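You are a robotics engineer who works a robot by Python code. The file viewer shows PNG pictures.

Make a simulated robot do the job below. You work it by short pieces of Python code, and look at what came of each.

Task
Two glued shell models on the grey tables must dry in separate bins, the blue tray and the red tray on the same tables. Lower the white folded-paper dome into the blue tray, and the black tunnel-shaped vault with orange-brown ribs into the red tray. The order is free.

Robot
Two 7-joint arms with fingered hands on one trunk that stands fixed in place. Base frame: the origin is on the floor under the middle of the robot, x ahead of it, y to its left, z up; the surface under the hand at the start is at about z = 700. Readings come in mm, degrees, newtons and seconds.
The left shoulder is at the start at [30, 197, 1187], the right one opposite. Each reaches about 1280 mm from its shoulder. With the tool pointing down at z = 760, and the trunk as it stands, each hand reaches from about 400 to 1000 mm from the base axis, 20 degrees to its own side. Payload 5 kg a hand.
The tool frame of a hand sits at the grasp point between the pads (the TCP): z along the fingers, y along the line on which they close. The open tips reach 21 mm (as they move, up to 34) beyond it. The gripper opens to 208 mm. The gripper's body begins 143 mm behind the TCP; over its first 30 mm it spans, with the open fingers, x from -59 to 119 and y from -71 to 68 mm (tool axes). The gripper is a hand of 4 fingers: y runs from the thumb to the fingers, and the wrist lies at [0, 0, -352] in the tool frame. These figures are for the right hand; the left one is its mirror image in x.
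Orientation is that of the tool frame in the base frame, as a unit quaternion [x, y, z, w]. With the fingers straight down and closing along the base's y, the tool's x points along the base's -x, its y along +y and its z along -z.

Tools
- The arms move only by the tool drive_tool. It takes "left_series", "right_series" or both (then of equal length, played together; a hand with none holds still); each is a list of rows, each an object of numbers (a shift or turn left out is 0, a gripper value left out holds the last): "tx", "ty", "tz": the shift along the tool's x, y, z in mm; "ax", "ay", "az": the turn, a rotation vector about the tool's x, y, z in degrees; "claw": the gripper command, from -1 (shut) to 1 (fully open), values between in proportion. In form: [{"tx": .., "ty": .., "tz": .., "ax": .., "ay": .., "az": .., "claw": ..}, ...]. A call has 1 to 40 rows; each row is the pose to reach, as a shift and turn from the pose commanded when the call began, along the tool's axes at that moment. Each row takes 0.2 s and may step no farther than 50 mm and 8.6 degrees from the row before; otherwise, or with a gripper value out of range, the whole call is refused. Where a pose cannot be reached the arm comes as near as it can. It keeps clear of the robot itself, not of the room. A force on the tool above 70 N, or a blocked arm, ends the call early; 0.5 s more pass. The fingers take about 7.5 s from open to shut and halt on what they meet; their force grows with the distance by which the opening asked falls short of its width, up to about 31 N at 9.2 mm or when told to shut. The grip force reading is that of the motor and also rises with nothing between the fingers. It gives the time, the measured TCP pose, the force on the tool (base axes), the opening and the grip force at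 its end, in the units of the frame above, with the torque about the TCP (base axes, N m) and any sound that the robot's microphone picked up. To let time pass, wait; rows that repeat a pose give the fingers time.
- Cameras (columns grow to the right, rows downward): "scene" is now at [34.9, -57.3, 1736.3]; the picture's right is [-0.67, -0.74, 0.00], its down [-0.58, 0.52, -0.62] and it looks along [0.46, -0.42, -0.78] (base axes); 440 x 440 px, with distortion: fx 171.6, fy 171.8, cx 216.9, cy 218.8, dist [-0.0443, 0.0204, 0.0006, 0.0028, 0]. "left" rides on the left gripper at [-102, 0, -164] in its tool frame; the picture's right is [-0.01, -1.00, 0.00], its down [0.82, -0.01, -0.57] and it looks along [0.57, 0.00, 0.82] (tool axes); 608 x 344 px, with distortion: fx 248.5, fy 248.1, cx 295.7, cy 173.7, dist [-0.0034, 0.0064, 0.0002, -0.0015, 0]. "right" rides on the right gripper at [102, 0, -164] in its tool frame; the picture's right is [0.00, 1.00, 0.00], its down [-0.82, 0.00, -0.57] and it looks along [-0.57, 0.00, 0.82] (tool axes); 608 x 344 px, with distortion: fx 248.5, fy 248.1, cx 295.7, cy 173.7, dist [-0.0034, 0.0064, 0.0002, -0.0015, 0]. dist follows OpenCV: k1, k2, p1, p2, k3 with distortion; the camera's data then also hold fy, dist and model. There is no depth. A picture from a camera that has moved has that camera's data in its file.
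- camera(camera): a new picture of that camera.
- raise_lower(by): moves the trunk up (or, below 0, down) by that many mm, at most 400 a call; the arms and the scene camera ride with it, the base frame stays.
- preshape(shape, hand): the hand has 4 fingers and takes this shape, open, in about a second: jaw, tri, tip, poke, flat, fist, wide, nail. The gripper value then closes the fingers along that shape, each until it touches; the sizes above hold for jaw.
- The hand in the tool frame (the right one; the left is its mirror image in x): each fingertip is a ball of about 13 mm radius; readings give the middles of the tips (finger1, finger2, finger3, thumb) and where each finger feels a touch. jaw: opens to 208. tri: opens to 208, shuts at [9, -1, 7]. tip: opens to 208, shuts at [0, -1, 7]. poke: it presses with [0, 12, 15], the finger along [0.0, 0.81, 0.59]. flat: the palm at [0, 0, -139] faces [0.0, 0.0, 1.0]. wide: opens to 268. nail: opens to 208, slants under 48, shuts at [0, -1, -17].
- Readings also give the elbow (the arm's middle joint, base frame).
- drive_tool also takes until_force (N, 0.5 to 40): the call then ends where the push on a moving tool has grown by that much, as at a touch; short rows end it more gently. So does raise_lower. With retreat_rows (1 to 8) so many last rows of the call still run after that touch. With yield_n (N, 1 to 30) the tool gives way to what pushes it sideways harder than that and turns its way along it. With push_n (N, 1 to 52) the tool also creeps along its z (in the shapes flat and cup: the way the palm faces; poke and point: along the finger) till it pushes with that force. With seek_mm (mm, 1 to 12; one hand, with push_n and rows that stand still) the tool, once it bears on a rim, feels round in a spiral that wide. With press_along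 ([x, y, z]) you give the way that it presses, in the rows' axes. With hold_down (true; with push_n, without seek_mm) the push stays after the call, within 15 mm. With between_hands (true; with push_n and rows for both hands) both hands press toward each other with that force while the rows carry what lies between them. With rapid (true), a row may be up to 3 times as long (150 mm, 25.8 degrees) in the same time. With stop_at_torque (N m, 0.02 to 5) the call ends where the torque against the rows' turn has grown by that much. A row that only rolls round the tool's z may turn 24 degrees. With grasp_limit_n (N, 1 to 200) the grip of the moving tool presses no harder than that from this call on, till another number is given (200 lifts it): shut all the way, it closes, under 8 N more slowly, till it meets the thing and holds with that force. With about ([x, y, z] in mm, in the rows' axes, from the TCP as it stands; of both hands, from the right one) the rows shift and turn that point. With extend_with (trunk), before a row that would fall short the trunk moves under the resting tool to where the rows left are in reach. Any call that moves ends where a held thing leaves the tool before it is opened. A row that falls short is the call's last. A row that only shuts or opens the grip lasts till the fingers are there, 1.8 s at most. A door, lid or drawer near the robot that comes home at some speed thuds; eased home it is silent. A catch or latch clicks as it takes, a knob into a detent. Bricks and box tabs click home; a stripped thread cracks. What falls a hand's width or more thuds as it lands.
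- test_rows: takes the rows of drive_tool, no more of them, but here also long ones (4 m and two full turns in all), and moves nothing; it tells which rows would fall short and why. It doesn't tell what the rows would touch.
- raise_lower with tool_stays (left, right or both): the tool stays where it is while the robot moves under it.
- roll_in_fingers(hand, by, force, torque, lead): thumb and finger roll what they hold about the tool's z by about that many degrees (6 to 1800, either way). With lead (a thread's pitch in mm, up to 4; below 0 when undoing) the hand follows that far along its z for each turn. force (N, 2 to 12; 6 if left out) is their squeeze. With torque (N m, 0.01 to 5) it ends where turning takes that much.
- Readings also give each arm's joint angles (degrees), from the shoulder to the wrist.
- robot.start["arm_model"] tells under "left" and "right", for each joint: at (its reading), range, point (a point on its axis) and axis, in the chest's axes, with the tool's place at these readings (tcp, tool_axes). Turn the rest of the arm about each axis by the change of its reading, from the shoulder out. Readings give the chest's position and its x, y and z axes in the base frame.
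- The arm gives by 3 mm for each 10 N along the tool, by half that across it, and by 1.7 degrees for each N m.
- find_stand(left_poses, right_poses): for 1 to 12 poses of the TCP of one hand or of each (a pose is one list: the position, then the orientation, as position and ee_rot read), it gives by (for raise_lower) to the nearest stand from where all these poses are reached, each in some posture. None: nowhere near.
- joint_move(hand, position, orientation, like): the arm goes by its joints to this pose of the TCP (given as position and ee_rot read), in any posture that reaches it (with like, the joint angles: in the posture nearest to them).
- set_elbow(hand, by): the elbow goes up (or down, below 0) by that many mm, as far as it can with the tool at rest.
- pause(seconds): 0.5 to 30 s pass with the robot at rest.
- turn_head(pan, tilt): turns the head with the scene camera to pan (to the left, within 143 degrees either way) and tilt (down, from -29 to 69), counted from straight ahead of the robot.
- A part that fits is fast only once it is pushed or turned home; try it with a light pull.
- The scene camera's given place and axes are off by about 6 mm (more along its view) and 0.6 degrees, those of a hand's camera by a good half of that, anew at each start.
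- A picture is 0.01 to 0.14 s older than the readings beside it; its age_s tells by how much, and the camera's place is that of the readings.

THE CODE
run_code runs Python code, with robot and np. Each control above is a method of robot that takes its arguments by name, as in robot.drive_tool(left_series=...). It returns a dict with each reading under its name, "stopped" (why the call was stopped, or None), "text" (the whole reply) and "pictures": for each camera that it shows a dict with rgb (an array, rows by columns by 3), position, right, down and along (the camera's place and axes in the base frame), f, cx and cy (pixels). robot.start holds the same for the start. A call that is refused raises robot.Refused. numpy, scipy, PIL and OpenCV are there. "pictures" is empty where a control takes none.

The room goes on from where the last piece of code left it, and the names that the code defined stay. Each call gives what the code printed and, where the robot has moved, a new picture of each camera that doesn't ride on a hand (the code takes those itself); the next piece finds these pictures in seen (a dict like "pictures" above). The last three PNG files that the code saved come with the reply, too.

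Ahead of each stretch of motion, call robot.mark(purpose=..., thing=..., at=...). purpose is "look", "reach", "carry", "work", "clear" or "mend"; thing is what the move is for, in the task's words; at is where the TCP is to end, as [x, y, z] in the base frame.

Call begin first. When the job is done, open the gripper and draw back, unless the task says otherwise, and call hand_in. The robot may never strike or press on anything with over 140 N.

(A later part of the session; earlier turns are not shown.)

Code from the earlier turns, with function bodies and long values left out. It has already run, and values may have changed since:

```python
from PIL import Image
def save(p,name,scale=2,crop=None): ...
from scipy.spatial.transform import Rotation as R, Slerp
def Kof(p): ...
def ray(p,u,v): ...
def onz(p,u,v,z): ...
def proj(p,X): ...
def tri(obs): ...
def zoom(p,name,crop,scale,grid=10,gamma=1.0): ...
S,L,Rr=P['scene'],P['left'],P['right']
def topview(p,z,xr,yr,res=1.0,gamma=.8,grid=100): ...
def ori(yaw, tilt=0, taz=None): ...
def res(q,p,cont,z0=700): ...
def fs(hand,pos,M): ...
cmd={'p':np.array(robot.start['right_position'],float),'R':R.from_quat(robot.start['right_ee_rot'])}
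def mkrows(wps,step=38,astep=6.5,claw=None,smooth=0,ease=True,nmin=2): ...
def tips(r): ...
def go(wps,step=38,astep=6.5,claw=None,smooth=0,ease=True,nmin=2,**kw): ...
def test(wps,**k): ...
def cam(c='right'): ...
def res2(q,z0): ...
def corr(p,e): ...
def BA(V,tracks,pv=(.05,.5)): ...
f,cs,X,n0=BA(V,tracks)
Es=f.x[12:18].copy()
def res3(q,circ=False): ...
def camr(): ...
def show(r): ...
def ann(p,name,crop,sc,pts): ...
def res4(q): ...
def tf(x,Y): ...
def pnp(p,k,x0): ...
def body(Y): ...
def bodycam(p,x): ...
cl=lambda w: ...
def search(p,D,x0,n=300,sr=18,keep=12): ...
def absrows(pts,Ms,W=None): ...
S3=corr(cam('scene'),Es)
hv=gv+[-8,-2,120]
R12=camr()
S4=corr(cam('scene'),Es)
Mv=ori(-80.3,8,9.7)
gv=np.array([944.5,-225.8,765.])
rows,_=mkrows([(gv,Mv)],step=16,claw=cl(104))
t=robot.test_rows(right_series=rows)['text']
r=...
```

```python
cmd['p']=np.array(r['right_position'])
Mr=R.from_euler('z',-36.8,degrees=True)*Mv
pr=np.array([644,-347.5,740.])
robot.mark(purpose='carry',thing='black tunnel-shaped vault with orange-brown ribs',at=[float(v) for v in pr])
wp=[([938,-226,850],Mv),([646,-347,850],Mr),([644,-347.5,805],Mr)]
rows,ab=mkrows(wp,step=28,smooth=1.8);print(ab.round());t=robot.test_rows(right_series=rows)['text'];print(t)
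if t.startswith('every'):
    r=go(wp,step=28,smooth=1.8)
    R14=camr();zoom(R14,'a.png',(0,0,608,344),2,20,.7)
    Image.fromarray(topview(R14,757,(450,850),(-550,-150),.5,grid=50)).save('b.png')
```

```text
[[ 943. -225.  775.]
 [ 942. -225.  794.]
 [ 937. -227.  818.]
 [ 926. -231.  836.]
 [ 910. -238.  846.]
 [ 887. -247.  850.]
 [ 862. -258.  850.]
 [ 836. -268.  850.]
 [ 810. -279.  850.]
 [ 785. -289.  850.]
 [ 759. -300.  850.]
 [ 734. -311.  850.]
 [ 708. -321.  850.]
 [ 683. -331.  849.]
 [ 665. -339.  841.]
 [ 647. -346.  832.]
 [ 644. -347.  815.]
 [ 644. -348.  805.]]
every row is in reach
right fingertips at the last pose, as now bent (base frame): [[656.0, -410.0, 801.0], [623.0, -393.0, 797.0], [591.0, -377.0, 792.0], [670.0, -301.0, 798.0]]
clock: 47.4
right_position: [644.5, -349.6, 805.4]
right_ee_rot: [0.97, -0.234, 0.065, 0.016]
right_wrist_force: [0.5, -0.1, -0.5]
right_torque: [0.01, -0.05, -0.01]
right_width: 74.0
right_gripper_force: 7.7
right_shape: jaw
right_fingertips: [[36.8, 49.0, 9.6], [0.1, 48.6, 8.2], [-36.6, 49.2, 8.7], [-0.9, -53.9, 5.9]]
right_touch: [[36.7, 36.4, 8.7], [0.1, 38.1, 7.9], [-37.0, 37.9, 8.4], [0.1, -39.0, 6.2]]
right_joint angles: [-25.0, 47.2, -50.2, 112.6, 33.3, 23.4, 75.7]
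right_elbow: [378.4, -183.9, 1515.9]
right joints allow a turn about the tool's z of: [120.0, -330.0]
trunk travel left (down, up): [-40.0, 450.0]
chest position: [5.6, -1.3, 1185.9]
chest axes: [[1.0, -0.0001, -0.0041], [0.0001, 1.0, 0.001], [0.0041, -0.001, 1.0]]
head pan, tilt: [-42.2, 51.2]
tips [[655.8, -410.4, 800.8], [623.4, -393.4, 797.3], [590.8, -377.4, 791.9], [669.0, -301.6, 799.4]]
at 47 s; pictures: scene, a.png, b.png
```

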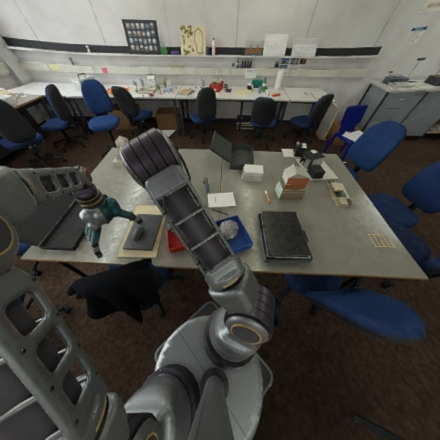

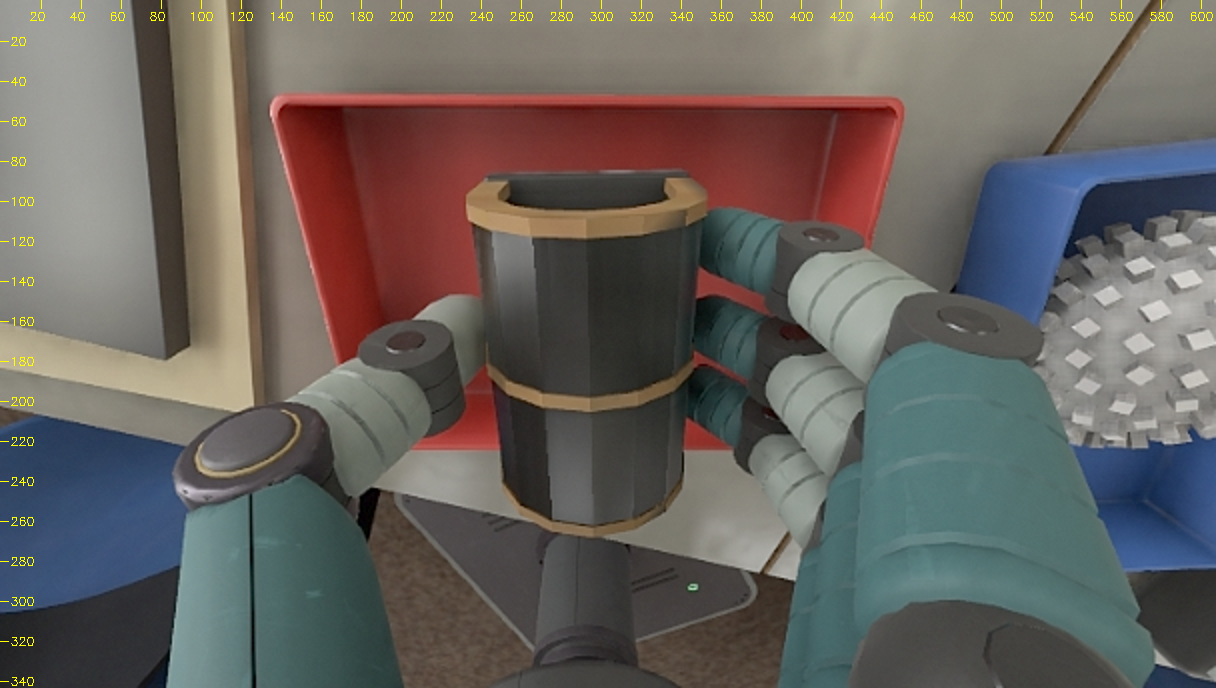

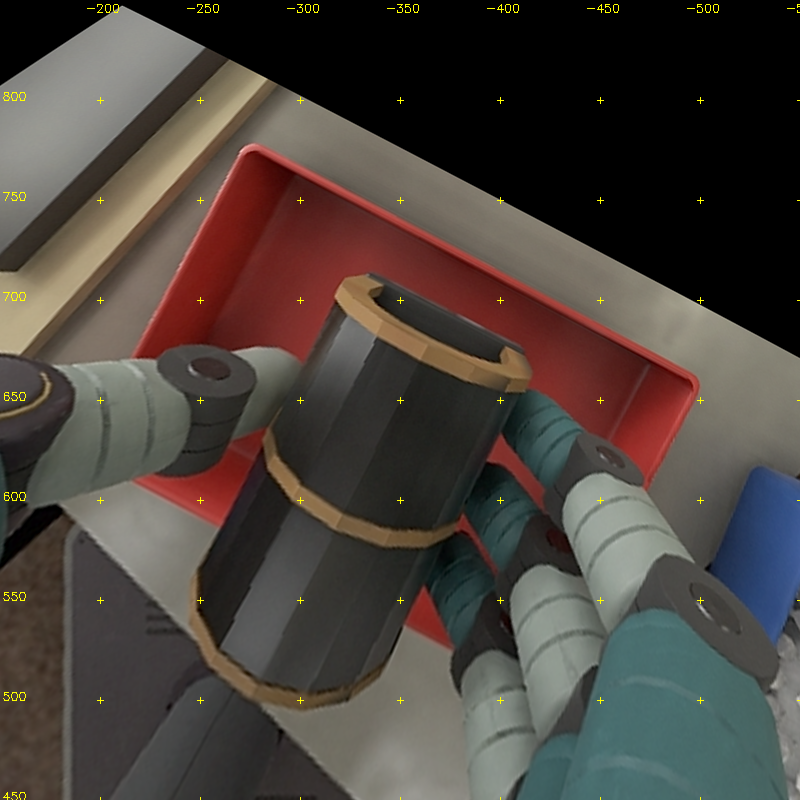

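```python
pts=[[643.5,-346.5,z] for z in (795,780,765,752,746,743,741,739.5,738,736.5,735)]
r=robot.drive_tool(right_series=absrows(pts,Mr),until_force=3);show(r)
cmd['p']=np.array(r['right_position'])
R15=camr();zoom(R15,'a.png',(0,0,608,344),2,20,.7)
```

```text
clock: 51.7
right_position: [644.4, -349.0, 736.6]
right_ee_rot: [0.97, -0.234, 0.065, 0.017]
right_wrist_force: [-0.5, 1.2, 1.0]
right_torque: [-0.08, 0.02, 0.0]
right_width: 74.0
right_gripper_force: 7.9
right_shape: jaw
right_fingertips: [[36.9, 49.0, 7.4], [0.1, 48.6, 8.2], [-36.6, 49.2, 8.7], [-0.9, -53.9, 5.9]]
right_touch: [[36.8, 37.7, 8.3], [-0.2, 37.8, 8.1], [-37.6, 38.0, 8.1], [-0.3, -39.3, 6.3]]
right_joint angles: [-17.6, 51.5, -42.7, 111.5, 36.5, 17.0, 72.6]
right_elbow: [414.0, -206.6, 1475.8]
right joints allow a turn about the tool's z of: [130.0, -340.0]
trunk travel left (down, up): [-40.0, 450.0]
chest position: [5.7, -1.2, 1185.9]
chest axes: [[1.0, 0.0, -0.0042], [0.0, 1.0, 0.001], [0.0042, -0.001, 1.0]]
head pan, tilt: [-42.2, 51.2]
stopped in row 11 (right hand): the force on the tool changed by as much as was asked; the commanded pose now lies on the row's line, as far along as the tool got
tips [[655.5, -409.7, 734.3], [623.3, -392.8, 728.6], [590.7, -376.8, 723.2], [668.9, -301.0, 730.5]]
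at 52 s; pictures: scene, a.png
```

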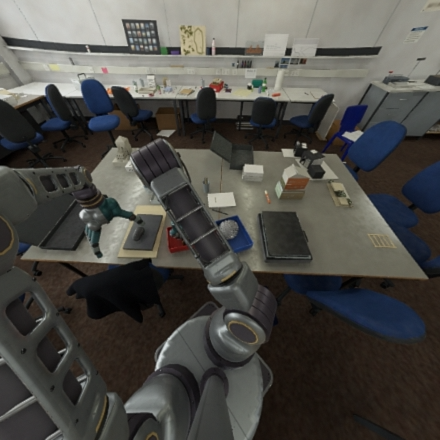

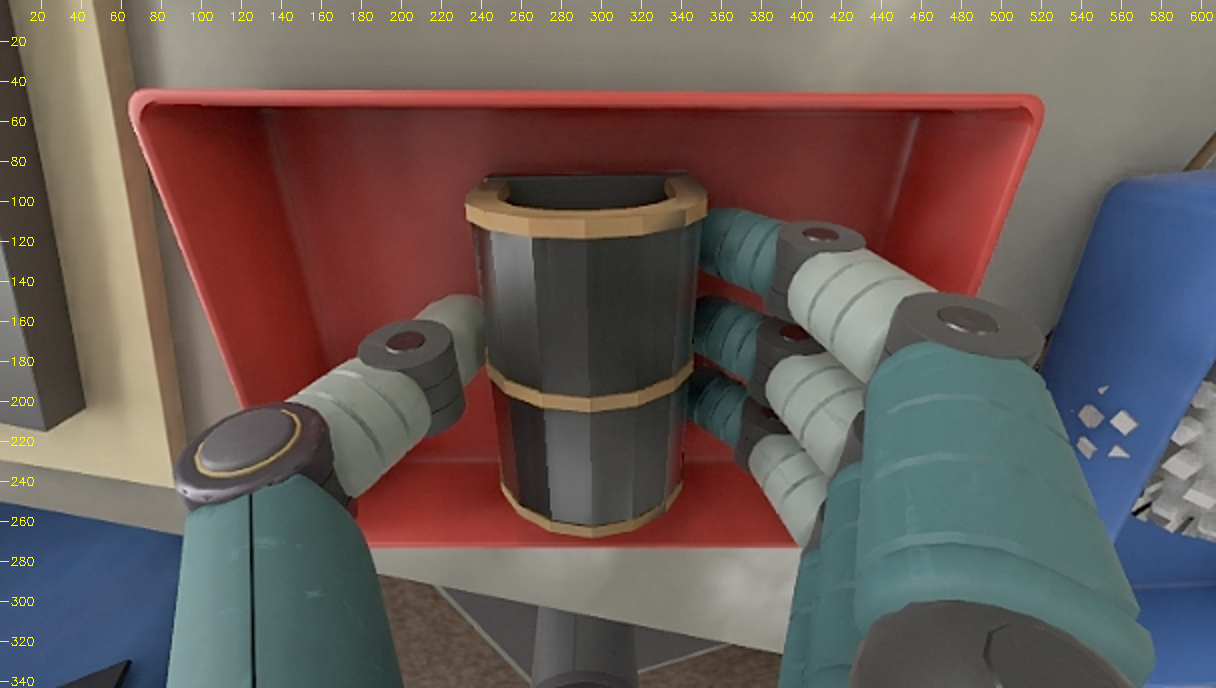

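```python
pe=cmd['p']+[-12,-5,200]
robot.mark(purpose='clear',thing='black tunnel-shaped vault with orange-brown ribs',at=[float(v) for v in pe])
rows,_=mkrows([(cmd['p']+[0,0,80],Mr),(pe,Mr)],step=26,smooth=1,claw=cl(160))
rows=[{'claw':cl(105)}]+rows
t=robot.test_rows(right_series=rows)['text'];print(t)
r=robot.drive_tool(right_series=rows);show(r)
cmd['p']=np.array(r['right_position'])
R16=camr();zoom(R16,'a.png',(0,0,608,344),2,20,.7)
L2=cam('left');zoom(L2,'b.png',(0,0,608,344),2,20,.8)
S5=cam('scene')
a=np.vstack([S['rgb'][130:290,40:400],S5['rgb'][130:290,40:400]]);Image.fromarray(a).resize((1260,1120),Image.BICUBIC).save('c.png')
```

```text
every row is in reach
right fingertips at the last pose, as now bent (base frame): [[644.0, -414.0, 932.0], [611.0, -397.0, 927.0], [579.0, -380.0, 922.0], [657.0, -306.0, 929.0]]
clock: 55.4
right_position: [633.3, -351.4, 934.7]
right_ee_rot: [0.97, -0.233, 0.067, 0.016]
right_wrist_force: [-0.9, 0.2, 0.0]
right_torque: [0.03, 0.0, -0.01]
right_width: 158.3
right_gripper_force: 0.0
right_shape: jaw
right_fingertips: [[36.8, 92.4, 10.1], [0.2, 92.3, 9.2], [-37.1, 91.6, 9.3], [0.3, -95.7, 5.8]]
right_joint angles: [-39.4, 39.4, -64.8, 113.1, 25.2, 35.3, 81.9]
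right_elbow: [300.5, -157.5, 1580.4]
right joints allow a turn about the tool's z of: [120.0, -310.0]
trunk travel left (down, up): [-40.0, 450.0]
chest position: [5.4, -1.2, 1185.8]
chest axes: [[1.0, 0.0, -0.004], [0.0, 1.0, 0.0009], [0.004, -0.0009, 1.0]]
head pan, tilt: [-42.2, 51.2]
tips [[625.0, -450.9, 929.7], [592.7, -434.3, 925.6], [560.1, -416.9, 920.4], [677.7, -266.6, 929.0]]
at 55 s; pictures: scene, a.png, b.png, c.png
```

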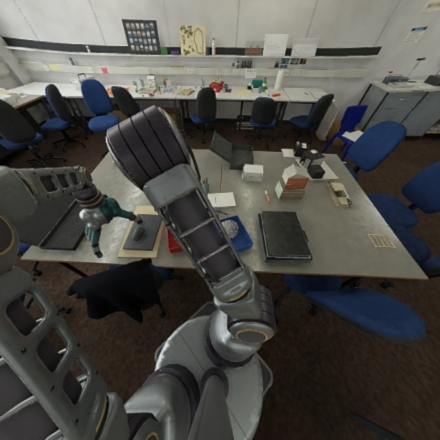

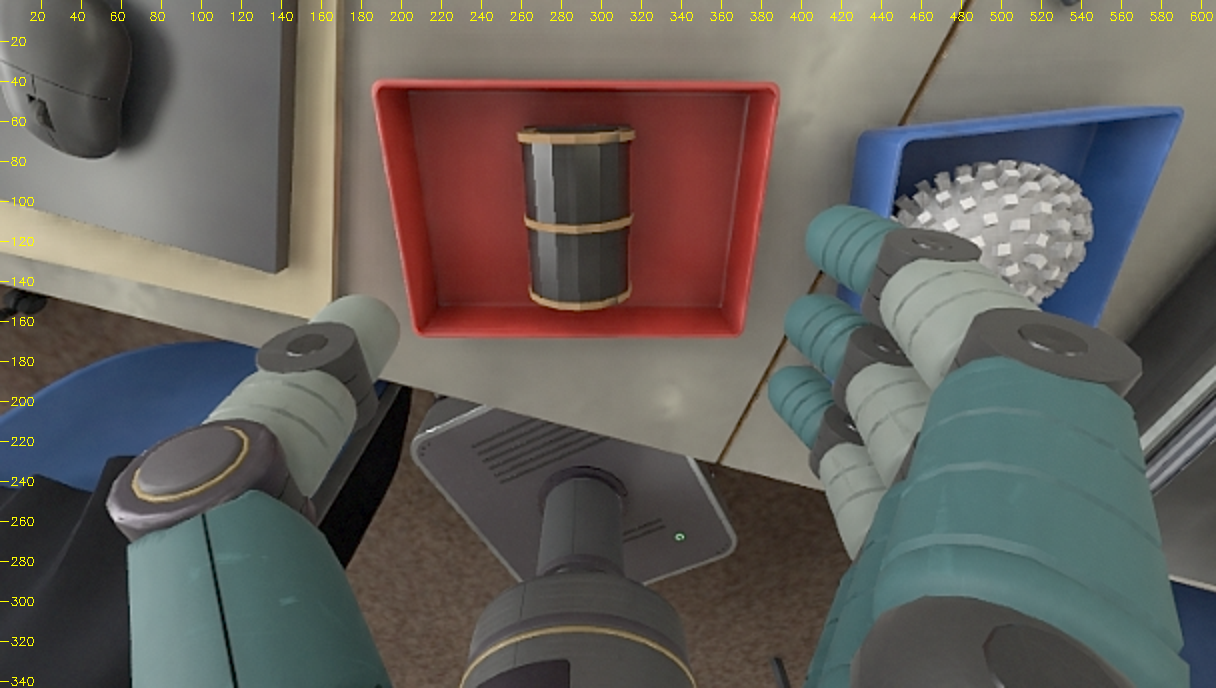

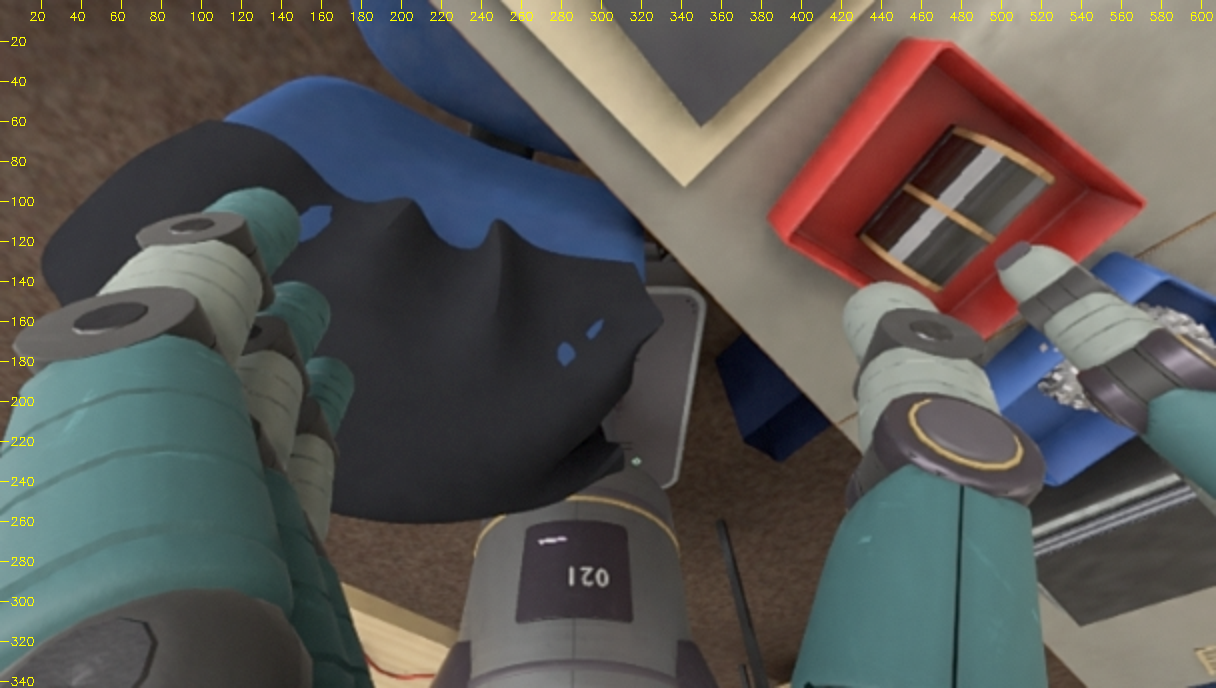

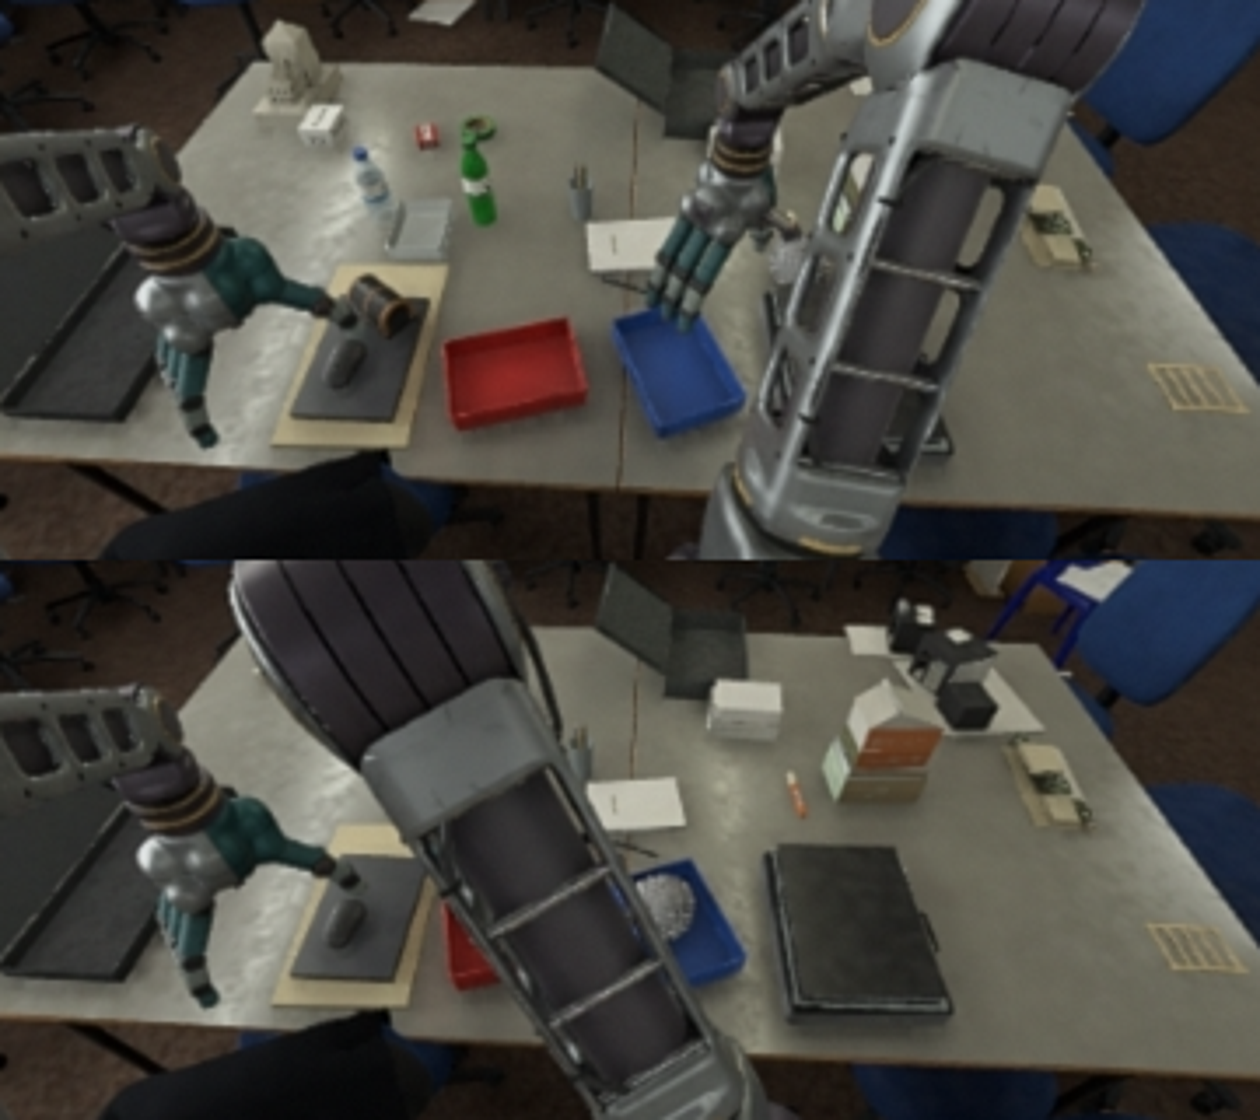

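Request:
hand_in()

```text
Handed in.
```

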